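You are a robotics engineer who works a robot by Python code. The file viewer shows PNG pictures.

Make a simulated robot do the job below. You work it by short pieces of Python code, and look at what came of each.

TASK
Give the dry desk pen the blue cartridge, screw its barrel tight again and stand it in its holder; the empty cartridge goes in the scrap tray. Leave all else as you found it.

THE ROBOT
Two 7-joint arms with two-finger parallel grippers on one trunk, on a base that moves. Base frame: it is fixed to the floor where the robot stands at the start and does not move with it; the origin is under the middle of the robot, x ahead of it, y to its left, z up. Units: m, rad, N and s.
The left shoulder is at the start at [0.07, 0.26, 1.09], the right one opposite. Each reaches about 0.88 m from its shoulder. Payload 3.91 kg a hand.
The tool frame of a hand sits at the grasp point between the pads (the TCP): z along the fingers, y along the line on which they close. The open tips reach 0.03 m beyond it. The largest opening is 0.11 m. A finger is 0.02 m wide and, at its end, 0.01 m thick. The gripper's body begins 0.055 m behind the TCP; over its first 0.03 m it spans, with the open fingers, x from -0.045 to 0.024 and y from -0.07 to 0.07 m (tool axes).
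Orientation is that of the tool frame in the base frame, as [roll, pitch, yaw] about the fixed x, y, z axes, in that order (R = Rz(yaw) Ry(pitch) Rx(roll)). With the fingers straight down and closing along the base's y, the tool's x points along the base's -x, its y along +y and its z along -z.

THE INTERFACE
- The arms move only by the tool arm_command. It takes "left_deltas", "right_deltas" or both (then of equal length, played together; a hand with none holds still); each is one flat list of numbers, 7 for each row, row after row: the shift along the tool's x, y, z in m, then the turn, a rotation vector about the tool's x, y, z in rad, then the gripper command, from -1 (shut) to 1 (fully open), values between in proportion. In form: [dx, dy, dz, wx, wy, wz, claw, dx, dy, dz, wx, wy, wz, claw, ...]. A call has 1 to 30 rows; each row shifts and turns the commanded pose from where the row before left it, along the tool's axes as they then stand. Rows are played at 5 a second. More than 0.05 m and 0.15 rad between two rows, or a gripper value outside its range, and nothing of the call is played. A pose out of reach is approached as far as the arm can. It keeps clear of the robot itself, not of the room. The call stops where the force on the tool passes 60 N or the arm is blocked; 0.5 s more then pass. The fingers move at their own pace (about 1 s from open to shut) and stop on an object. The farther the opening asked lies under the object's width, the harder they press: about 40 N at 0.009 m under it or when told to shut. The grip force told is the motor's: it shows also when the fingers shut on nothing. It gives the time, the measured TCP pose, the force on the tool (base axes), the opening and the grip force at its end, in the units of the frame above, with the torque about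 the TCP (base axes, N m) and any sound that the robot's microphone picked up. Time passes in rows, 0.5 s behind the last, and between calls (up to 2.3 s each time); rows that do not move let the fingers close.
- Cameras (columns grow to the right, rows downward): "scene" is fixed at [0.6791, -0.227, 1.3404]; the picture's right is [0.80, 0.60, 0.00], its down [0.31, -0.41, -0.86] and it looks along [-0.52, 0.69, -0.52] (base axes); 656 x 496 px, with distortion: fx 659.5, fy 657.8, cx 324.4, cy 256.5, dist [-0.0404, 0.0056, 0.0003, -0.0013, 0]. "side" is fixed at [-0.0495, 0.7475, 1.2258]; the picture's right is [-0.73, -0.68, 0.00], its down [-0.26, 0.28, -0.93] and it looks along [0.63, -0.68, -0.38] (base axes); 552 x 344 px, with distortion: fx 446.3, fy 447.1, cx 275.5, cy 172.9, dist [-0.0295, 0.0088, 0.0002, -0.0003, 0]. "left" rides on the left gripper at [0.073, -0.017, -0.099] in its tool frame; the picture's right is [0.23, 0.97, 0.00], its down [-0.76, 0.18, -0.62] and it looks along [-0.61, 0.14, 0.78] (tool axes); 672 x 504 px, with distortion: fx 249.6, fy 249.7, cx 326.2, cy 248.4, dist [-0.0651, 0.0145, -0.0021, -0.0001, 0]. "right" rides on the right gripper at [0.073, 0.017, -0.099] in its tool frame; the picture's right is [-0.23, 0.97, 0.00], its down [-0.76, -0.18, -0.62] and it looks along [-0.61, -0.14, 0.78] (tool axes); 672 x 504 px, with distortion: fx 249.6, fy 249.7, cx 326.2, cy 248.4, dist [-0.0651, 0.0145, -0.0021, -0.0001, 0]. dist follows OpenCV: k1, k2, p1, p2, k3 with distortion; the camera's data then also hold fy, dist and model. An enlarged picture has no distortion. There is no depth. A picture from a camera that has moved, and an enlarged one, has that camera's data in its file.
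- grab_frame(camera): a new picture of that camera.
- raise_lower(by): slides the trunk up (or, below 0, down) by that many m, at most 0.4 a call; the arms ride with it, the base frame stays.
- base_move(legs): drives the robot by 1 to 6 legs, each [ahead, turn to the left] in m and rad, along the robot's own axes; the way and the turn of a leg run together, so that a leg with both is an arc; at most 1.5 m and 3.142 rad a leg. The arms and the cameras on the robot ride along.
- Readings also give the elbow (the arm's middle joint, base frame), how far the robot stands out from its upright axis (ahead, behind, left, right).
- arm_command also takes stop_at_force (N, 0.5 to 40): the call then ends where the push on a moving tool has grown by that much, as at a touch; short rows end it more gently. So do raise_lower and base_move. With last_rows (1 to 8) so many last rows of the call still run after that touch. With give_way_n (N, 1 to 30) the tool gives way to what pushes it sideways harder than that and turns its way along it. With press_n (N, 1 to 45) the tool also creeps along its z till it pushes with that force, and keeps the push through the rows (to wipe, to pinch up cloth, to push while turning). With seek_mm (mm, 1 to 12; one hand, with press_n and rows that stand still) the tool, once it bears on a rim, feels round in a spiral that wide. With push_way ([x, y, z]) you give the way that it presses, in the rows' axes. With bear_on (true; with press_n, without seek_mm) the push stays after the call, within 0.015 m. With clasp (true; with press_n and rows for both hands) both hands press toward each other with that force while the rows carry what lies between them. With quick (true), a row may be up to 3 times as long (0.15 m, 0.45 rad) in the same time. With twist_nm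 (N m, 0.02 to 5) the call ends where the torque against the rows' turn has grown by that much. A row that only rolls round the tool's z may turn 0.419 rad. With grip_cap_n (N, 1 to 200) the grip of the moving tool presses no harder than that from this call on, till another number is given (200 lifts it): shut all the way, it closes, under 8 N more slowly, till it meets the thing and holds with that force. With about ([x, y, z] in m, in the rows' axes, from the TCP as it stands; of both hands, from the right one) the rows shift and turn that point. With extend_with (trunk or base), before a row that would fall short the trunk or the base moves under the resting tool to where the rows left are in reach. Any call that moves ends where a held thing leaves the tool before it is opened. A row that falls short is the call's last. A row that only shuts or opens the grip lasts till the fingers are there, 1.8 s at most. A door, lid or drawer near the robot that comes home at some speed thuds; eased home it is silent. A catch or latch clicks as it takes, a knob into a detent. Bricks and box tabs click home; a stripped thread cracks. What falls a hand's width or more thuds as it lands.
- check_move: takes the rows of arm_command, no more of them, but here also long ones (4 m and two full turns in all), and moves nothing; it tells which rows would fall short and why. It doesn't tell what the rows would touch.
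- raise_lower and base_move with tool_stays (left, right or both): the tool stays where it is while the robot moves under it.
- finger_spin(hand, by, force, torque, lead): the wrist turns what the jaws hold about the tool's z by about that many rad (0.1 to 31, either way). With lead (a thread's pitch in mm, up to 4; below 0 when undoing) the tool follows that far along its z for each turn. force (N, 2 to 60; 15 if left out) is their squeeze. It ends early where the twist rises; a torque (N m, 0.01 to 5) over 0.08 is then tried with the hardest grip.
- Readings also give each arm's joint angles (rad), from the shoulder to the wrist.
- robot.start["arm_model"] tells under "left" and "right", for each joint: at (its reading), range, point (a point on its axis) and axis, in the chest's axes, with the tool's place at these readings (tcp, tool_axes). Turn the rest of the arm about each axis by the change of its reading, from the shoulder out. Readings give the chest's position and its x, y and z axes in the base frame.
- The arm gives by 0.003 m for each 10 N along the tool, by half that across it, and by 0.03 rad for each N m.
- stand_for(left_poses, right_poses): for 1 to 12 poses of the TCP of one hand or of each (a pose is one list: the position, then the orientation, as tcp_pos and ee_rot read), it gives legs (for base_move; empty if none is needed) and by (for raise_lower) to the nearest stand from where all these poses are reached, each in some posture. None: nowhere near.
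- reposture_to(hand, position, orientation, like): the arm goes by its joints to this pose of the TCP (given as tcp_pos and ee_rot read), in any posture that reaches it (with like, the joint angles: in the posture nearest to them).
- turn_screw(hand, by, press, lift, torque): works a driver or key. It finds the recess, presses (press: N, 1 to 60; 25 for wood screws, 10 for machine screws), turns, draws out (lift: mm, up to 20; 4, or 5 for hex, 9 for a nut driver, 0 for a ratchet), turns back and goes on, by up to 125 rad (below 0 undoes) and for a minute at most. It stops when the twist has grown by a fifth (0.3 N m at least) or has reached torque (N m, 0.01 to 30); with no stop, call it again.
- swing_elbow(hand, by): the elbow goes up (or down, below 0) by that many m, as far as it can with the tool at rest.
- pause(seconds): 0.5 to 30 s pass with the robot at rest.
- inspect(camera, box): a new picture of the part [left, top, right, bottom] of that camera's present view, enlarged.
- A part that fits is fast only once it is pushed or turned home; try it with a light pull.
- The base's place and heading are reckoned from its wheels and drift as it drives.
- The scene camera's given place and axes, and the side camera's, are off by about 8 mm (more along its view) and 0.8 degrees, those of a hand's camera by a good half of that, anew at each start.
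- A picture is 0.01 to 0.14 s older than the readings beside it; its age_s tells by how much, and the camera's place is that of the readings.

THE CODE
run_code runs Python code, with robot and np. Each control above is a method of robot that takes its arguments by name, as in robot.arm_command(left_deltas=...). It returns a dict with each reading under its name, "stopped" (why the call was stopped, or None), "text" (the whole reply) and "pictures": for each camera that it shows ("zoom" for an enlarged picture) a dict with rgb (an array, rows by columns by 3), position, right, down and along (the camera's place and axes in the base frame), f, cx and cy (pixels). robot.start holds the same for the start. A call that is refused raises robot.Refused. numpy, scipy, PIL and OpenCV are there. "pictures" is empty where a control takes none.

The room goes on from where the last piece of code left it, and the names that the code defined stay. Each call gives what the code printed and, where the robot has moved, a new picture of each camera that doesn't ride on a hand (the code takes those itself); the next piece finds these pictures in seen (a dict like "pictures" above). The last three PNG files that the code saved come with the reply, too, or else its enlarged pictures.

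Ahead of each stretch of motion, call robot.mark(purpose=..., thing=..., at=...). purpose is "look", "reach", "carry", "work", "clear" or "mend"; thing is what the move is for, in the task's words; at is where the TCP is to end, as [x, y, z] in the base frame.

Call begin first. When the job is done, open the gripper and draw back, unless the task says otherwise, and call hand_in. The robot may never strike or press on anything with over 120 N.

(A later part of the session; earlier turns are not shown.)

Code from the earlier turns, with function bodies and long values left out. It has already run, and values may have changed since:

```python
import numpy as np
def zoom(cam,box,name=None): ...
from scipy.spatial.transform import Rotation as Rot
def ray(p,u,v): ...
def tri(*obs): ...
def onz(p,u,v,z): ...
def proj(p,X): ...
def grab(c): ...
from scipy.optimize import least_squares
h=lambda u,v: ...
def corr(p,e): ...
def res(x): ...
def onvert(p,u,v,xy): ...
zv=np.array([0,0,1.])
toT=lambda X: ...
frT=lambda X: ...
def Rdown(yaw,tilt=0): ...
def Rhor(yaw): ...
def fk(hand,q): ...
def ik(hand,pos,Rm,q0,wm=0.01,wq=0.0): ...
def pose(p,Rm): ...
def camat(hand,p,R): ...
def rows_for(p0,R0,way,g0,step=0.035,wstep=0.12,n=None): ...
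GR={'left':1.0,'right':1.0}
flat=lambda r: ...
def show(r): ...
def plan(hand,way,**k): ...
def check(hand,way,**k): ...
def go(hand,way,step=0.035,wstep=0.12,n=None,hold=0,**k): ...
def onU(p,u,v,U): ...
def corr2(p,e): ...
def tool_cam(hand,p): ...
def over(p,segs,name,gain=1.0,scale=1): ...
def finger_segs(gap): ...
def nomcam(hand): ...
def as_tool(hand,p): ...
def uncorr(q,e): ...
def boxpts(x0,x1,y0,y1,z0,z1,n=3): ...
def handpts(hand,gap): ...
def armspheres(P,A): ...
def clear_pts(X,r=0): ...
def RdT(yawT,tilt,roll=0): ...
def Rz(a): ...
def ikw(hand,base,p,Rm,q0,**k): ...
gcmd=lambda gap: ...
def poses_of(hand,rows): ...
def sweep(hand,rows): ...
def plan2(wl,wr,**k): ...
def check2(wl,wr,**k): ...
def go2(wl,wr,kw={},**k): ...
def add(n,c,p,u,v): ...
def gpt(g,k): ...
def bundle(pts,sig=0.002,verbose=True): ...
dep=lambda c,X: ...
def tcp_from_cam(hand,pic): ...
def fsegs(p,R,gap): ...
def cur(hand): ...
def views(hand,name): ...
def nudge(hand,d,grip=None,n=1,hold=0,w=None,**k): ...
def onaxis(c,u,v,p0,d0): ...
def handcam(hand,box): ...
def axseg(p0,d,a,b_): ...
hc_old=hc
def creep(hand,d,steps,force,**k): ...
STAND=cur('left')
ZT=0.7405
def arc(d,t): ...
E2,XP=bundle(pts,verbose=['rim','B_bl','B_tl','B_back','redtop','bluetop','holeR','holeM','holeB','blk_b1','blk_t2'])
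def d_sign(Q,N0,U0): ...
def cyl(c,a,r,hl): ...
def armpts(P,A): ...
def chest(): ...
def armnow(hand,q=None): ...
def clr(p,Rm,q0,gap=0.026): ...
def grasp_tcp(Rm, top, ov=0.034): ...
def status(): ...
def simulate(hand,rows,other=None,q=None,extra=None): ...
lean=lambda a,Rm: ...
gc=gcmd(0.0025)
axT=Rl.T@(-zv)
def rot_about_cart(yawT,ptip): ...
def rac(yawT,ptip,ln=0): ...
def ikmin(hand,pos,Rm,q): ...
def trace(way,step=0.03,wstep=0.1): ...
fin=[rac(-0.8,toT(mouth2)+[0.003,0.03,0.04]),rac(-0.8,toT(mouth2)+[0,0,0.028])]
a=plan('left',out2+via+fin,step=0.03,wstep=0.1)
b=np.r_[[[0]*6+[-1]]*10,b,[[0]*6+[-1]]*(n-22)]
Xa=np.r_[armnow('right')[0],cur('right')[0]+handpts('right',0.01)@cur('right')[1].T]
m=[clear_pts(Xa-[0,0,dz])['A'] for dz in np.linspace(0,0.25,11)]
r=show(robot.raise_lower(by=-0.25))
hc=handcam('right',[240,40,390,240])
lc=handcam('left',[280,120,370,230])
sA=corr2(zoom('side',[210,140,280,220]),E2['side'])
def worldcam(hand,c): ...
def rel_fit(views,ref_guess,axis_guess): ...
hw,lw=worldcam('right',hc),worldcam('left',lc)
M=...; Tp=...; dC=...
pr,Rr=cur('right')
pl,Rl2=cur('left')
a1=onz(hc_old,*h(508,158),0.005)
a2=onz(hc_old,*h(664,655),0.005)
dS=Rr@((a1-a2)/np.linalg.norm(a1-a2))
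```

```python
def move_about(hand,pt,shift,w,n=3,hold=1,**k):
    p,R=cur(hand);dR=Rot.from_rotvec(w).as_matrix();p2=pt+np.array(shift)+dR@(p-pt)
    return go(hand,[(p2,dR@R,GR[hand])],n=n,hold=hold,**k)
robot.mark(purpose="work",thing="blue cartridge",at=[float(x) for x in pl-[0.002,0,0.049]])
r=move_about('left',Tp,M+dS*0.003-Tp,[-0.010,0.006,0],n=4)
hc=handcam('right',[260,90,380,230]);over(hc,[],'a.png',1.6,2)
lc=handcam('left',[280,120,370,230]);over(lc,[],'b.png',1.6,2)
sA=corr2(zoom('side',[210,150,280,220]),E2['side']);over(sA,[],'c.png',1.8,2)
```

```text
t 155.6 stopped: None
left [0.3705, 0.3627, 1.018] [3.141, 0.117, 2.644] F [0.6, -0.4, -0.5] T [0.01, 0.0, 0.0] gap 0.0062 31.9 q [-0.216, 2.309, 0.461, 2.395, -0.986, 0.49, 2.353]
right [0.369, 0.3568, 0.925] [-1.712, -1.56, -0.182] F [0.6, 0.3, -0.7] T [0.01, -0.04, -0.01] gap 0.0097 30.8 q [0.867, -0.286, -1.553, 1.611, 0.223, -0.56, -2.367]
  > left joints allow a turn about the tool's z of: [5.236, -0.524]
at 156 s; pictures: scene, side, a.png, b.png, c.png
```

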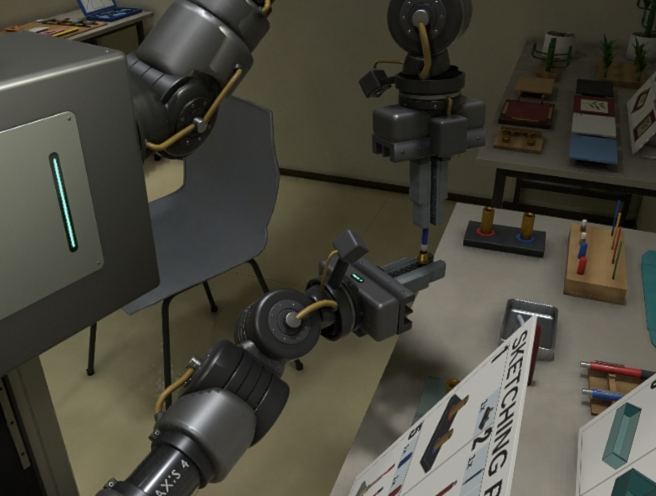

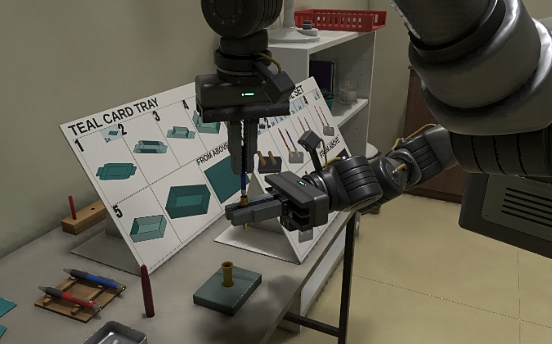

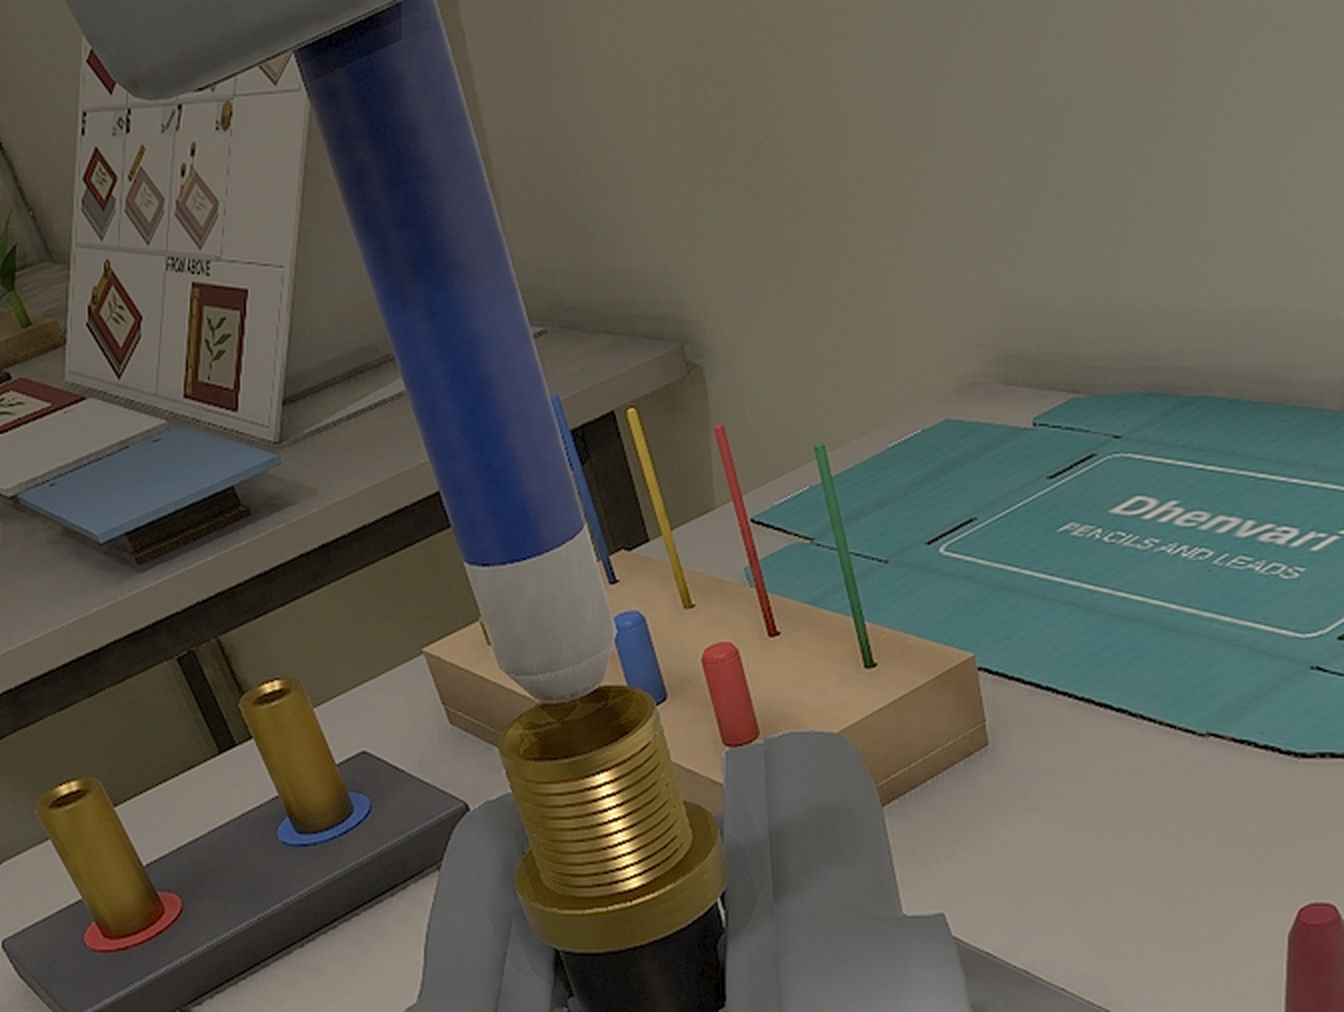

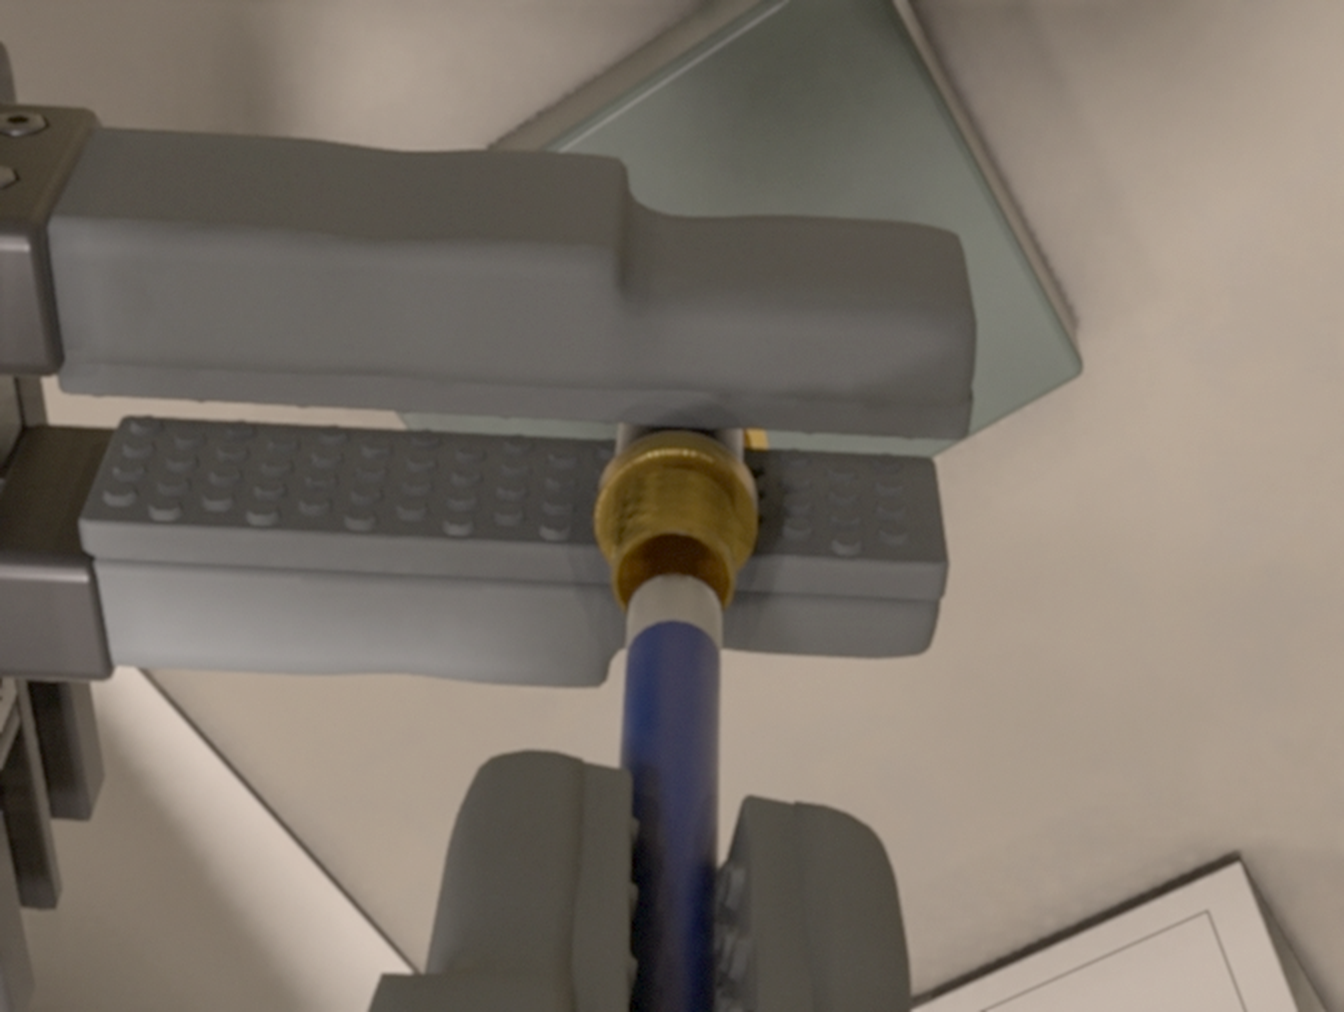

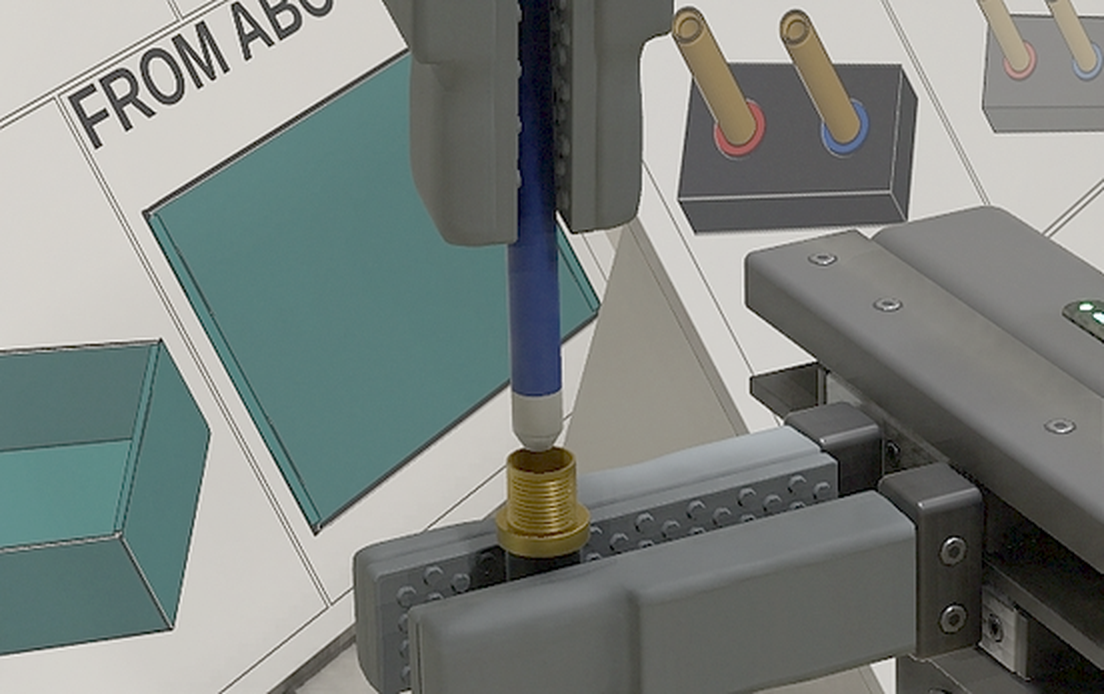

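```python
p_before=cur('left')[0];pH_before=cur('right')[0]
dIn=-(dS+np.array([0.008,0.008,0]))
r=creep('left',dIn,[0.002,0.002,0.003,0.003,0.003,0.002,0.002]+[0.0015]*7,6)
print('went',cur('left')[0]-p_before,'H',cur('right')[0]-pH_before)
hc=handcam('right',[260,90,380,230]);over(hc,[],'a.png',1.6,2)
lc=handcam('left',[270,130,380,260]);over(lc,[],'b.png',1.6,2)
```

```text
t 158.4 stopped: stopped in row 12 (left hand): the force on the tool changed by as much as was asked; the commanded pose now lies on the row's line, as far along as the tool got
left [0.3697, 0.3637, 0.9974] [3.141, 0.122, 2.646] F [1.6, 1.4, -0.6] T [0.06, -0.07, -0.01] gap 0.0062 31.5 q [-0.257, 2.292, 0.449, 2.423, -0.969, 0.419, 2.365]
right [0.3689, 0.3569, 0.9248] [-1.524, -1.561, -0.365] F [-0.6, -0.5, 1.0] T [0.02, -0.02, 0.01] gap 0.0097 31.3 q [0.866, -0.284, -1.555, 1.609, 0.227, -0.555, -2.368]
  > left joints allow a turn about the tool's z of: [5.236, -0.524]
  > stopped in row 12 (left hand): the force on the tool changed by as much as was asked; the commanded pose now lies on the row's line, as far along as the tool got
went [-0.0011  0.0004 -0.0197] H [-0.0001 -0.0002 -0.0007]
at 158 s; pictures: scene, side, a.png, b.png
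```

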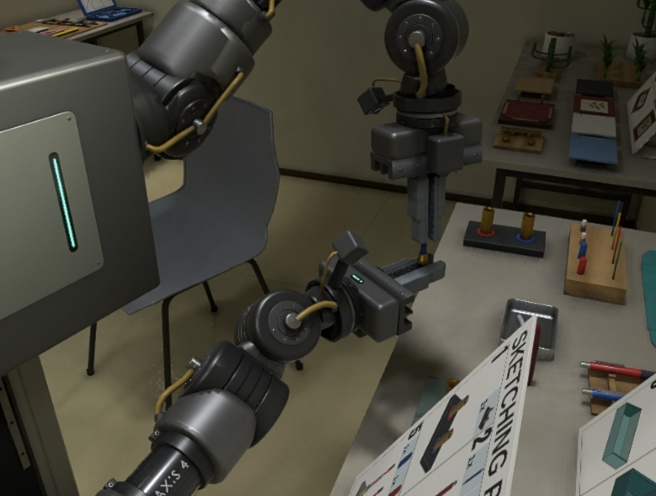

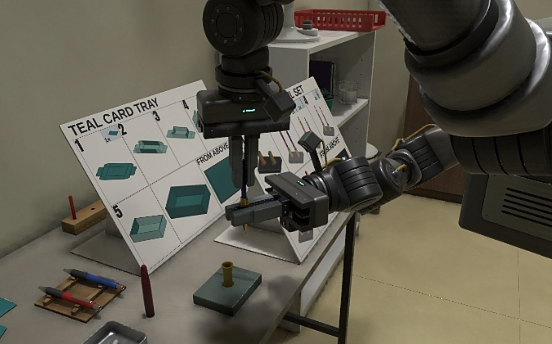

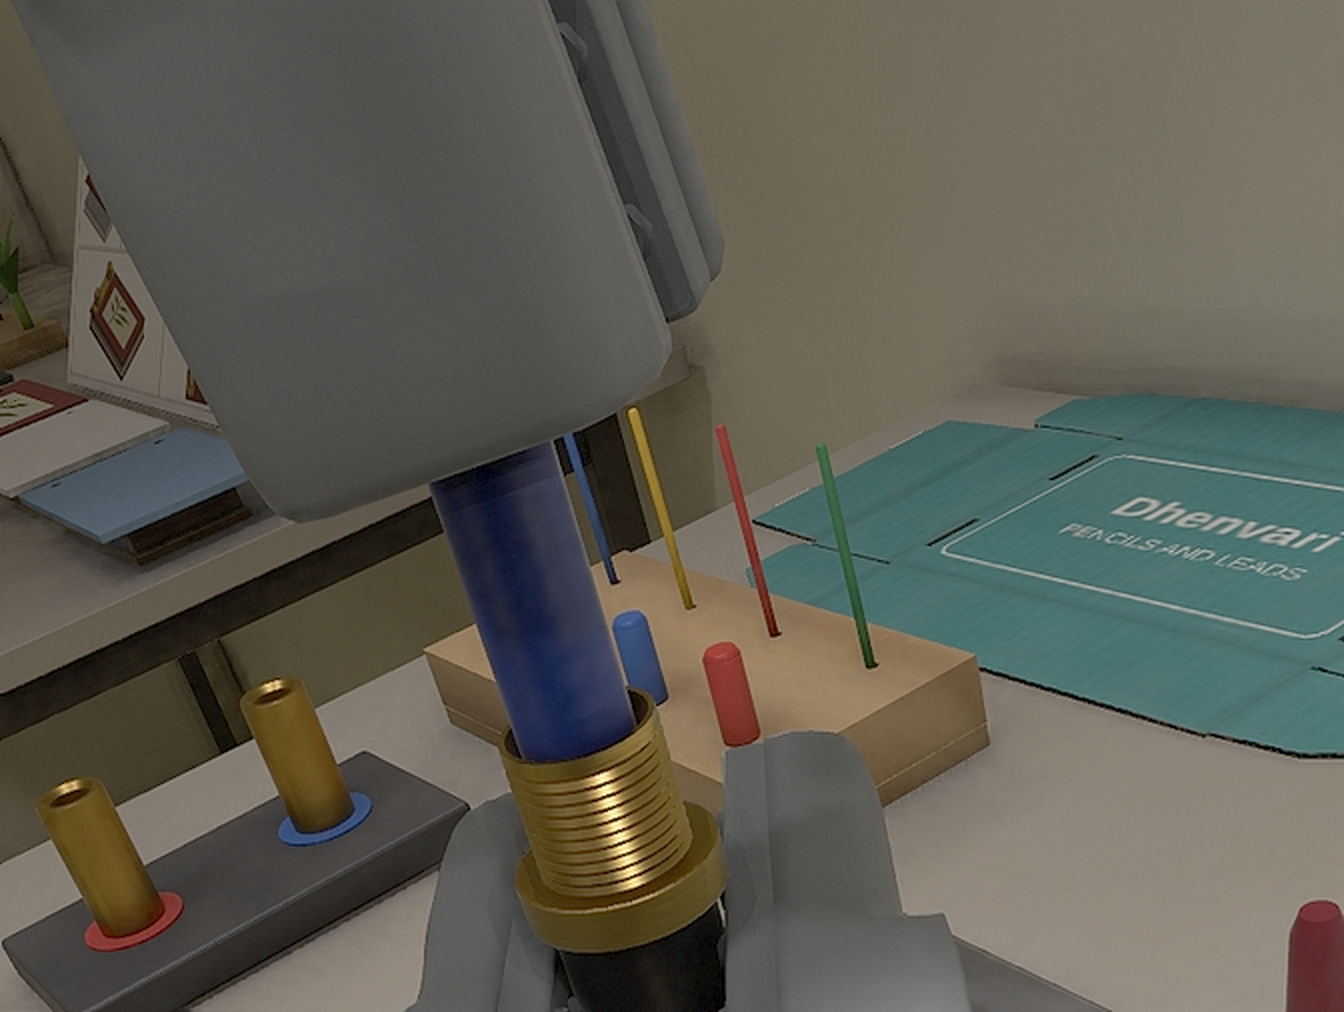

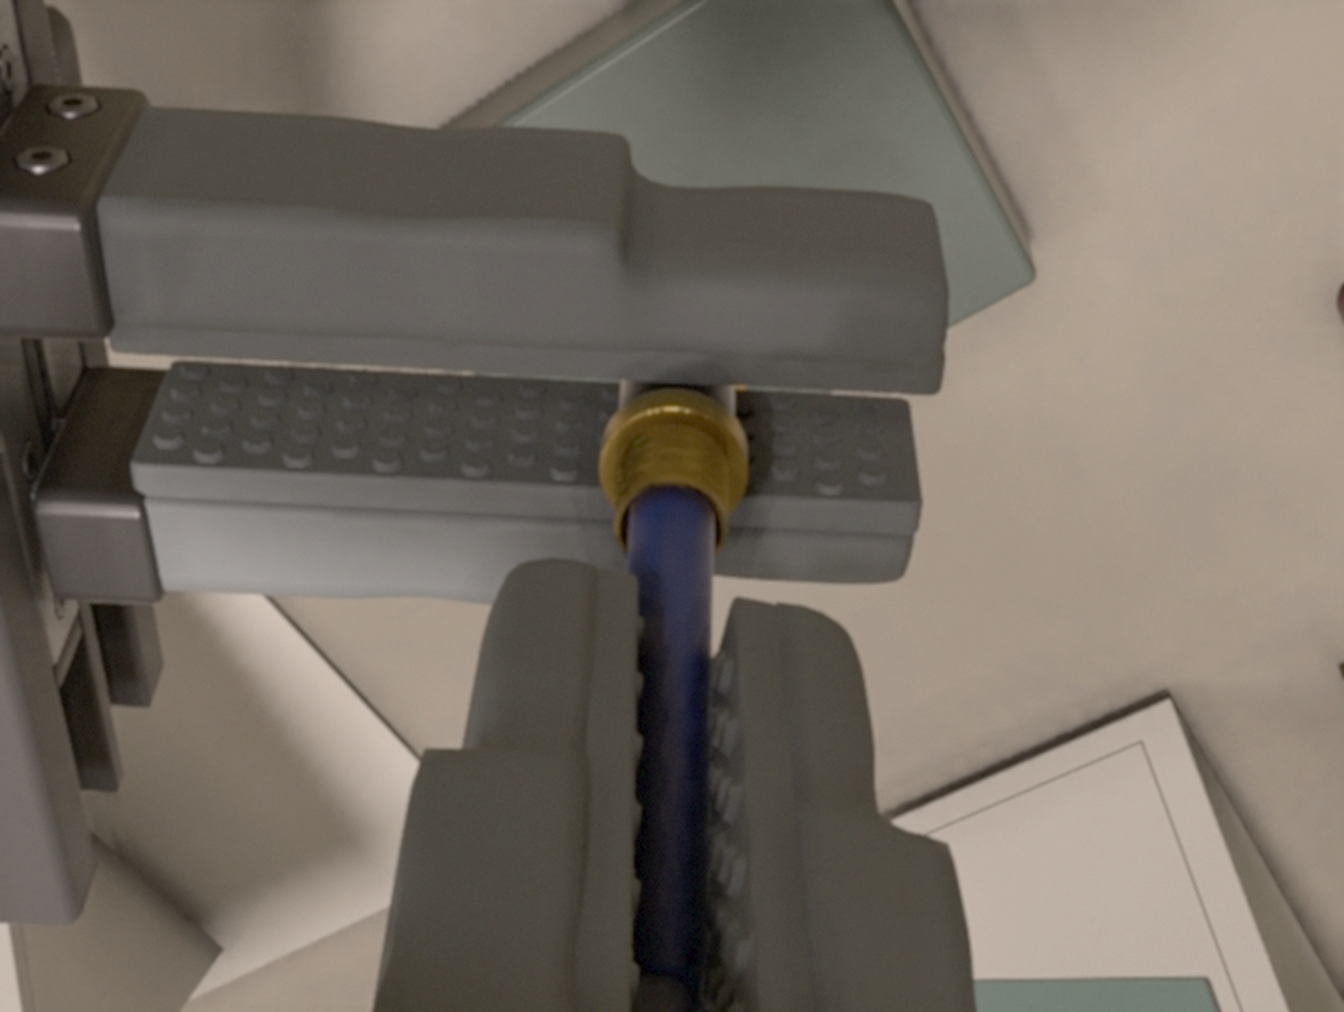

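```python
p1=cur('left')[0];pH1=cur('right')[0]
r=creep('left',-dS,[0.0015]*13,26)
print('went',cur('left')[0]-p1,'H',cur('right')[0]-pH1)
hc=handcam('right',[260,90,380,230]);over(hc,[],'a.png',1.6,2)
```

```text
t 161.3 stopped: None
left [0.3697, 0.3628, 0.9873] [3.141, 0.126, 2.645] F [-0.8, 2.2, 22.2] T [0.08, 0.05, 0.0] gap 0.0062 32.2 q [-0.283, 2.285, 0.442, 2.435, -0.956, 0.379, 2.368]
right [0.3685, 0.356, 0.9193] [-2.277, -1.556, 0.385] F [-0.6, -0.6, -23.5] T [-0.16, 0.04, -0.02] gap 0.0097 30.8 q [0.862, -0.283, -1.559, 1.604, 0.225, -0.555, -2.368]
  > left joints allow a turn about the tool's z of: [5.411, -0.524]
  > heard: snap
went [ 0.0003 -0.0001 -0.0104] H [-0.0003 -0.0006 -0.0052]
at 161 s; pictures: scene, side, a.png
```

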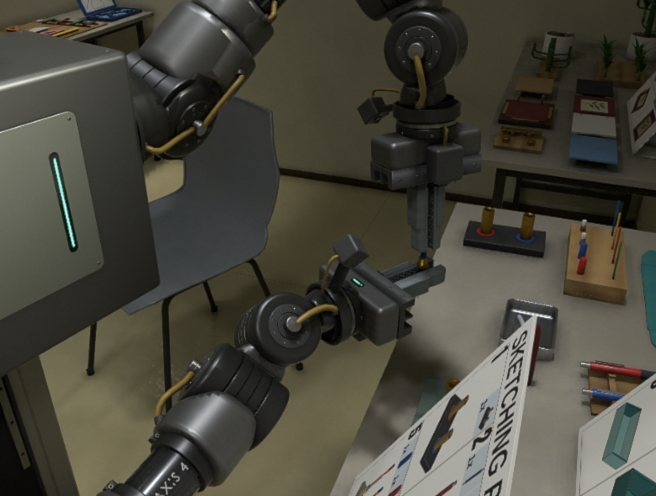

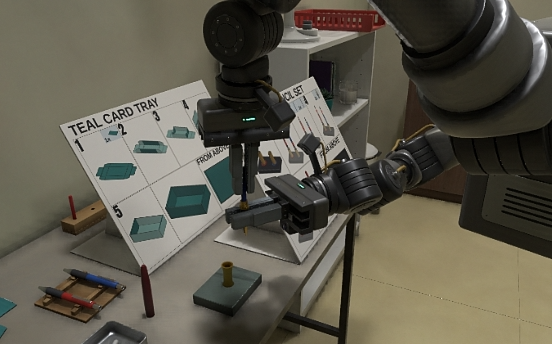

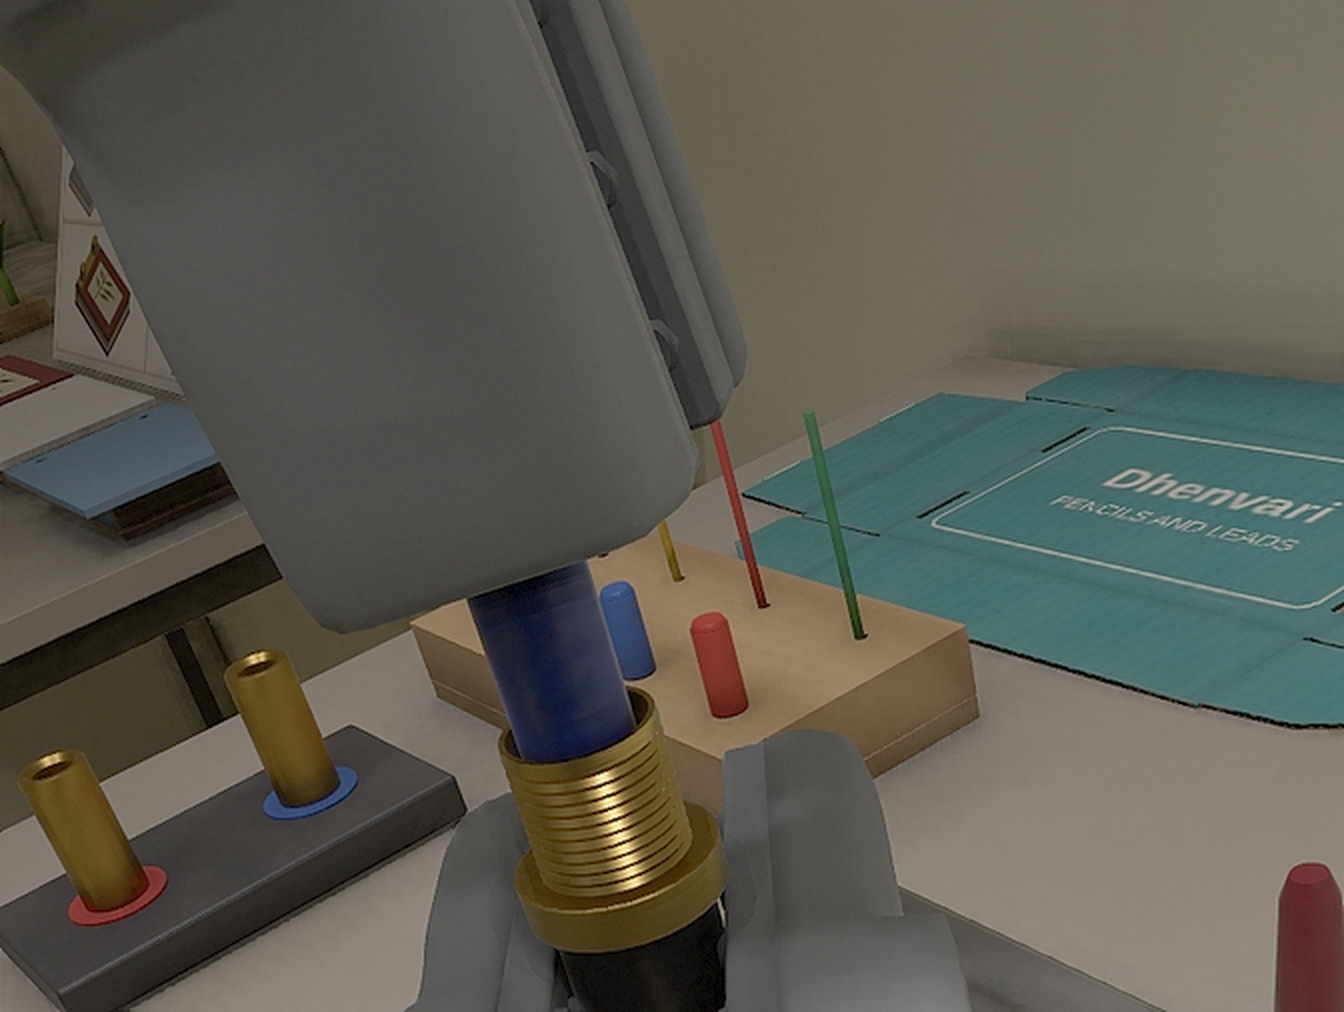

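```python
p,R=cur('left');u_=R.T@dS
robot.mark(purpose="clear",thing="blue cartridge",at=[float(x) for x in p+[0,0,0.06]])
rows=[np.r_[u_*0.005,0,0,0,gc],np.r_[u_*0.004,0,0,0,gc],np.r_[u_*0.003,0,0,0,gc],[0]*6+[gcmd(0.03)]]
r=show(robot.arm_command(left_deltas=flat(rows)));GR['left']=gcmd(0.03)
sA=corr2(zoom('side',[210,150,280,220]),E2['side']);over(sA,[],'c.png',1.8,2)
sb=corr2(zoom('side',[110,240,210,335]),E2['side']);over(sb,[axseg(np.r_[STAND[0][:2],ZT],(0,0,1),0,0.1)],'a.png',1.8,2)
```

```text
t 162.6 stopped: None
left [0.3698, 0.3622, 0.9909] [3.14, 0.122, 2.644] F [0.5, -0.3, 0.7] T [0.02, -0.03, 0.0] gap 0.0301 0.0 q [-0.274, 2.29, 0.442, 2.428, -0.96, 0.394, 2.367]
right [0.3687, 0.3567, 0.9246] [-1.594, -1.559, -0.3] F [-0.3, -1.0, -0.1] T [-0.01, 0.01, -0.01] gap 0.0098 30.7 q [0.866, -0.284, -1.555, 1.609, 0.225, -0.557, -2.367]
  > left joints allow a turn about the tool's z of: [5.236, -0.524]
at 163 s; pictures: scene, side, c.png, a.png
```

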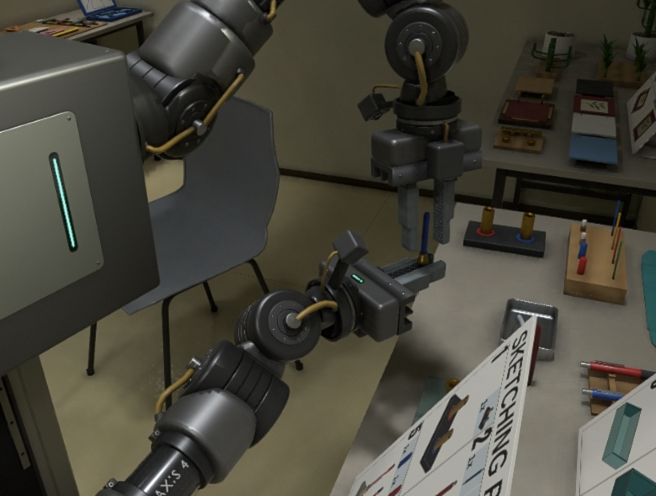

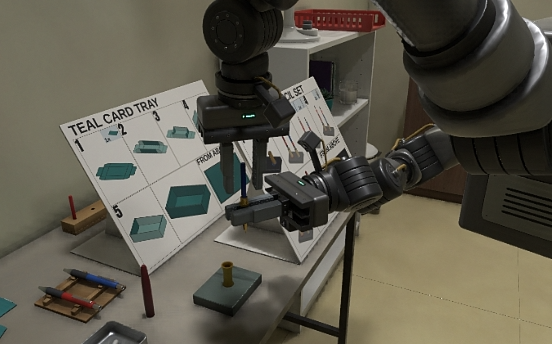

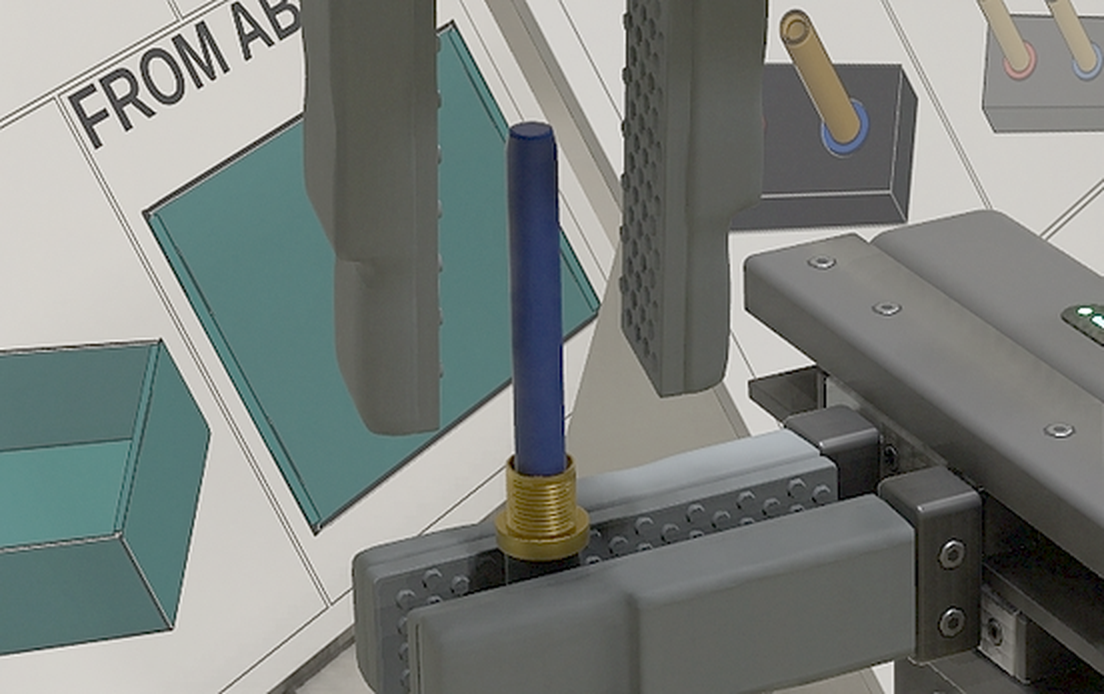

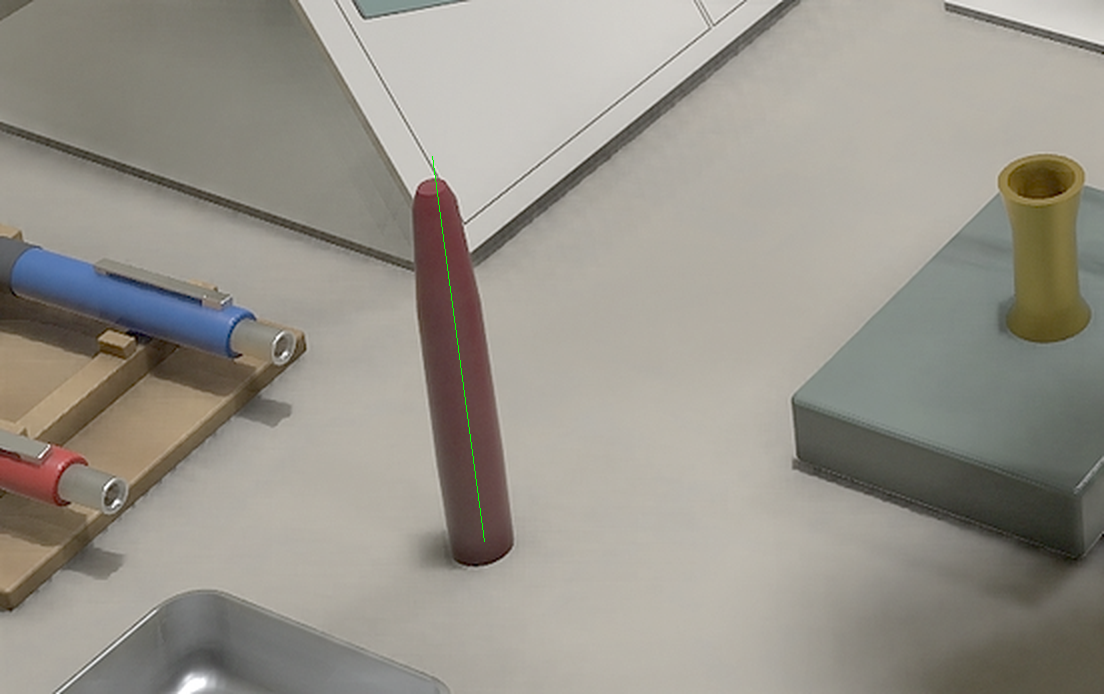

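```python
print('blue above mouth',onvert(sA,*h(530,129),M[:2])[2]-onvert(sA,*h(541,463),M[:2])[2],'old 0.052')
p,R=cur('left');Rb=Rdown(-0.34);g=gcmd(0.034)
Phov=np.r_[STAND[0][:2],0.885]
way=[(p+[0,0,0.052],R,g),(np.array([0.425,0.42,1.035]),Rb,g),(np.r_[Phov[:2]-[0.008,0.008],0.95],Rb,g),(Phov,Rb,g)]
check('left',way,step=0.03)
robot.mark(purpose="reach",thing="barrel",at=[float(x) for x in STAND[0]])
r=go('left',way,step=0.03,hold=1)
pl,Rl=cur('left')
hc=handcam('right',[190,0,430,300]);over(hc,[[np.array([0.0759,-0.0006,0.005])]],'a.png',1.6,2)
lb=zoom('left',[270,110,380,240]);lbw=corr2(lb,E2['left']);over(lbw,[axseg(np.r_[STAND[0][:2],ZT],(0,0,1),0,0.098)],'b.png',1.6,2)
sb=corr2(zoom('side',[100,225,200,325]),E2['side']);over(sb,fsegs(pl,Rl,0.034),'c.png',1.8,2)
```

```text
blue above mouth 0.05131179283614806 old 0.052
12 rows: every row is in reach
t 165.6 stopped: None
left [0.4824, 0.4685, 0.8848] [-3.137, -0.001, 2.805] F [0.1, -0.6, 0.7] T [0.0, 0.04, 0.03] gap 0.034 0.2 q [-0.75, 2.316, 0.361, 1.84, -0.922, 0.372, 2.046]
right [0.369, 0.3559, 0.9247] [-1.697, -1.559, -0.197] F [0.0, -0.1, 0.9] T [0.0, 0.0, 0.02] gap 0.0098 31.3 q [0.867, -0.284, -1.555, 1.609, 0.225, -0.559, -2.367]
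  > left joints allow a turn about the tool's z of: [5.061, -1.047]
at 166 s; pictures: scene, side, a.png, b.png, c.png
```

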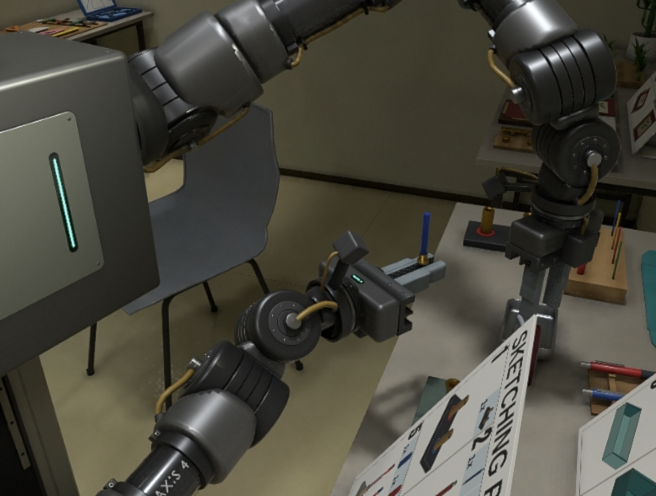

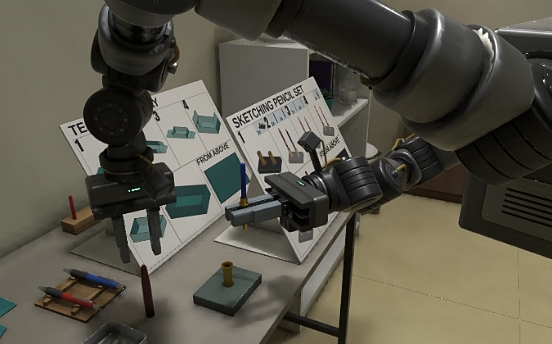

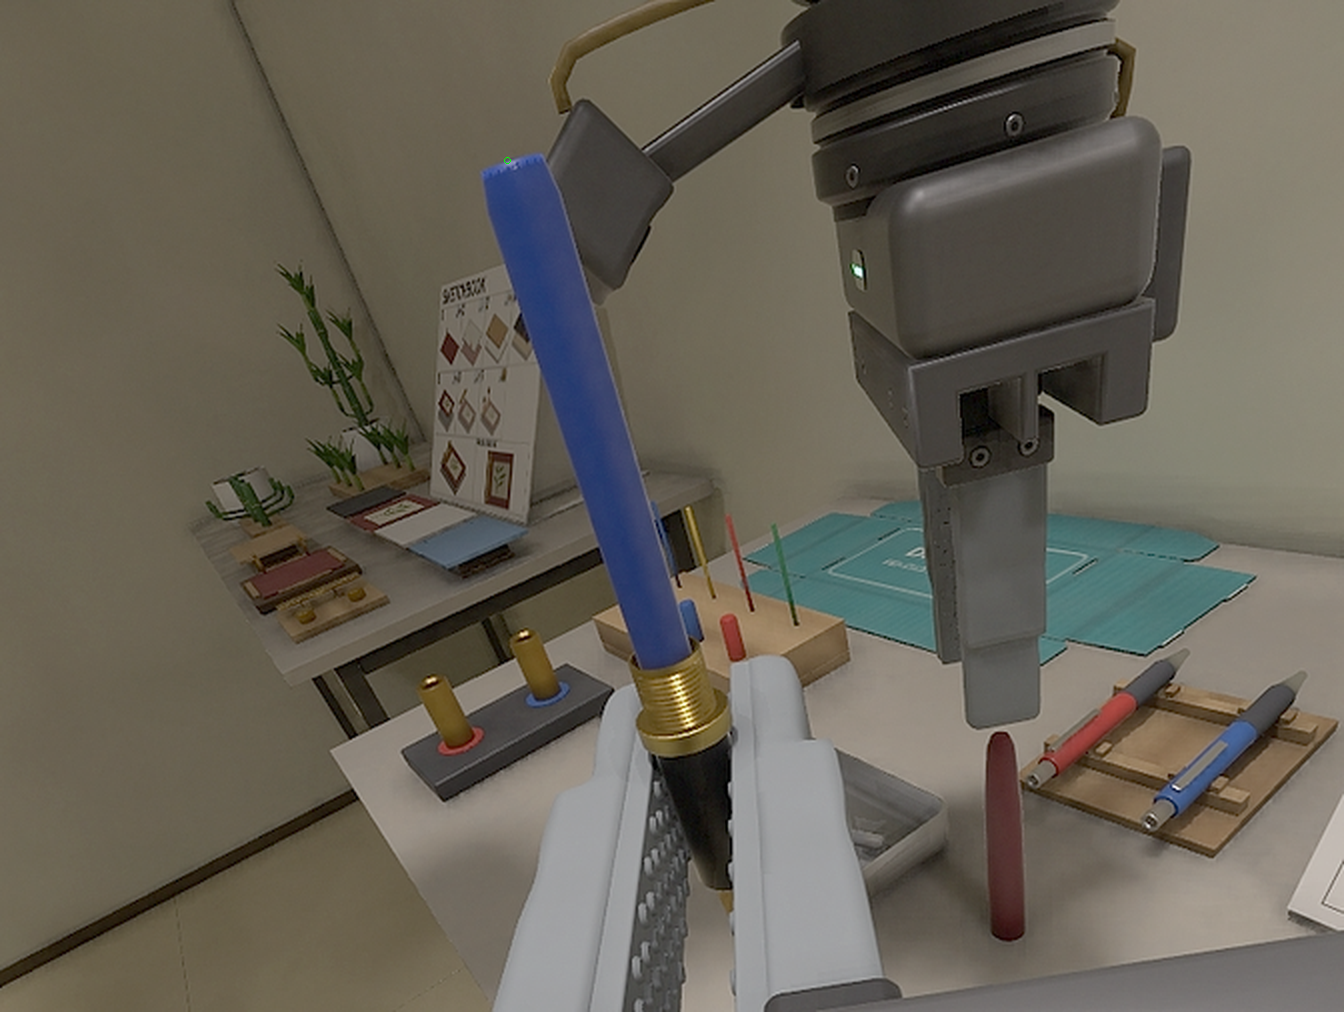

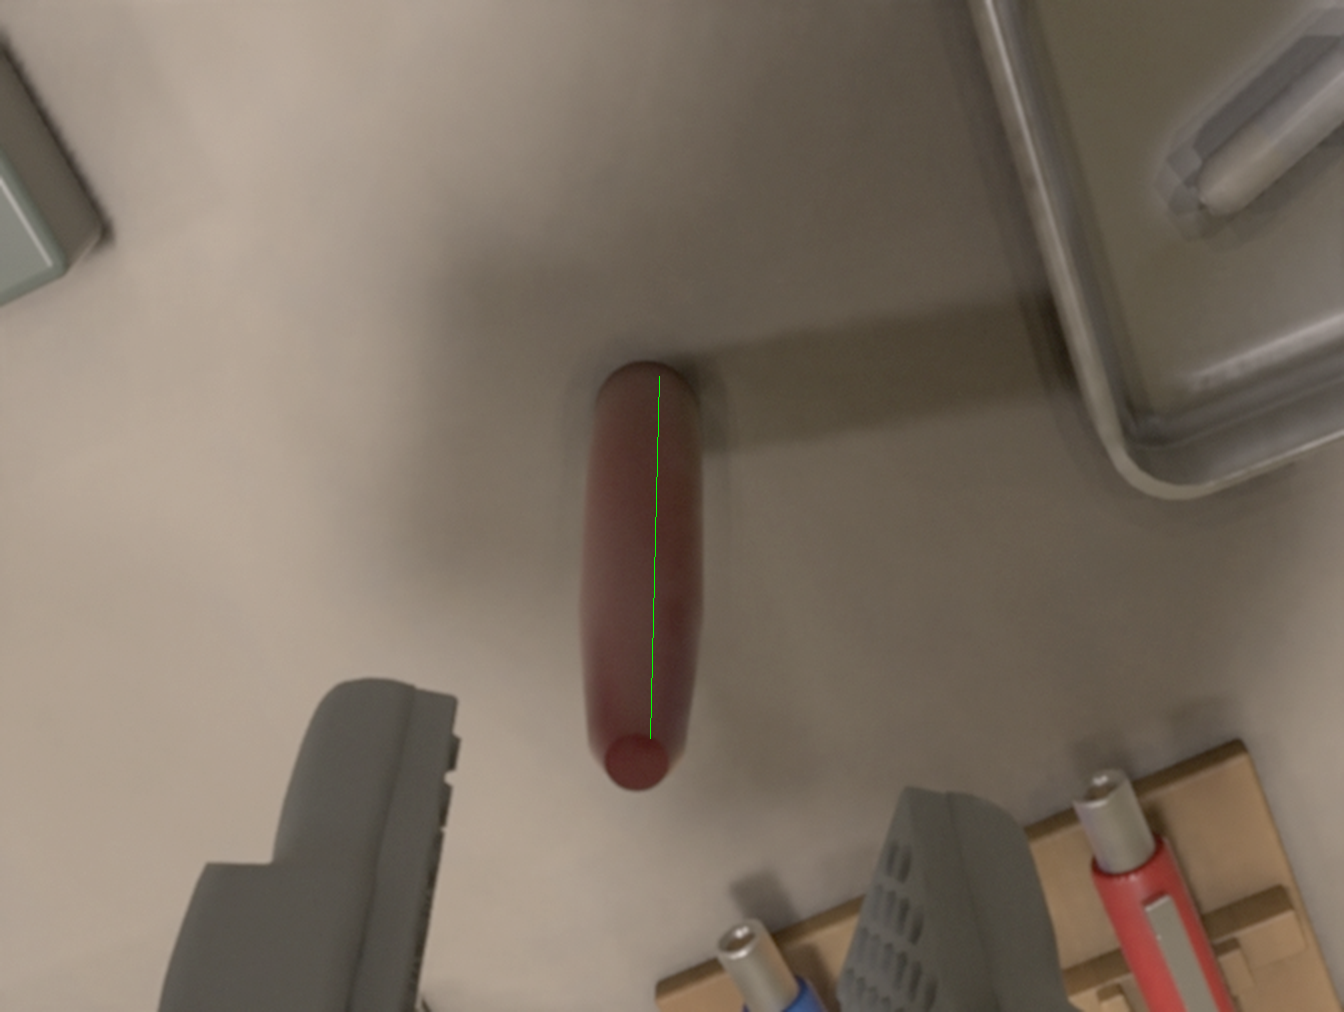

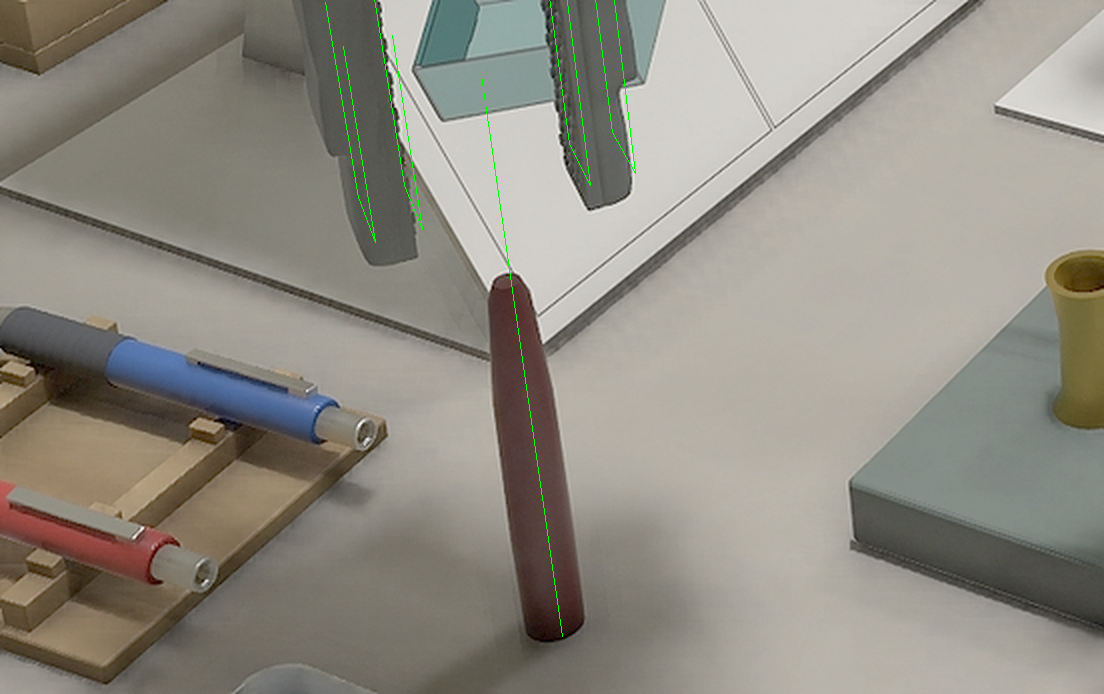

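```python
lt=corr2(as_tool('left',lb),E2['left']);lw=worldcam('left',lt)
b0=onz(lw,*h(647,408),ZT);b1=onz(lw,*h(636,762),ZT+0.0975);print(b0,b1,pl)
hw=worldcam('right',hc)
print('right cam: barrel top',onz(hw,*h(1001,738),ZT+0.0975),'with left',tri((hw,*h(1001,738)),(lw,*h(636,762))),tri((hw,*h(1008,930)),(lw,*h(647,408))))
over(hw,fsegs(pl,Rl,0.034),'a.png',1.6,2)
```

```text
[0.4855 0.4667 0.7405] [0.4841 0.467  0.838 ] [0.482  0.4697 0.8844]
right cam: barrel top [0.4818 0.4587 0.838 ] with left (array([0.487 , 0.4666, 0.832 ]), array([0.0003, 0.0003])) (array([0.4864, 0.4665, 0.7374]), array([0.0001, 0.0001]))
at 166 s; pictures: a.png
```

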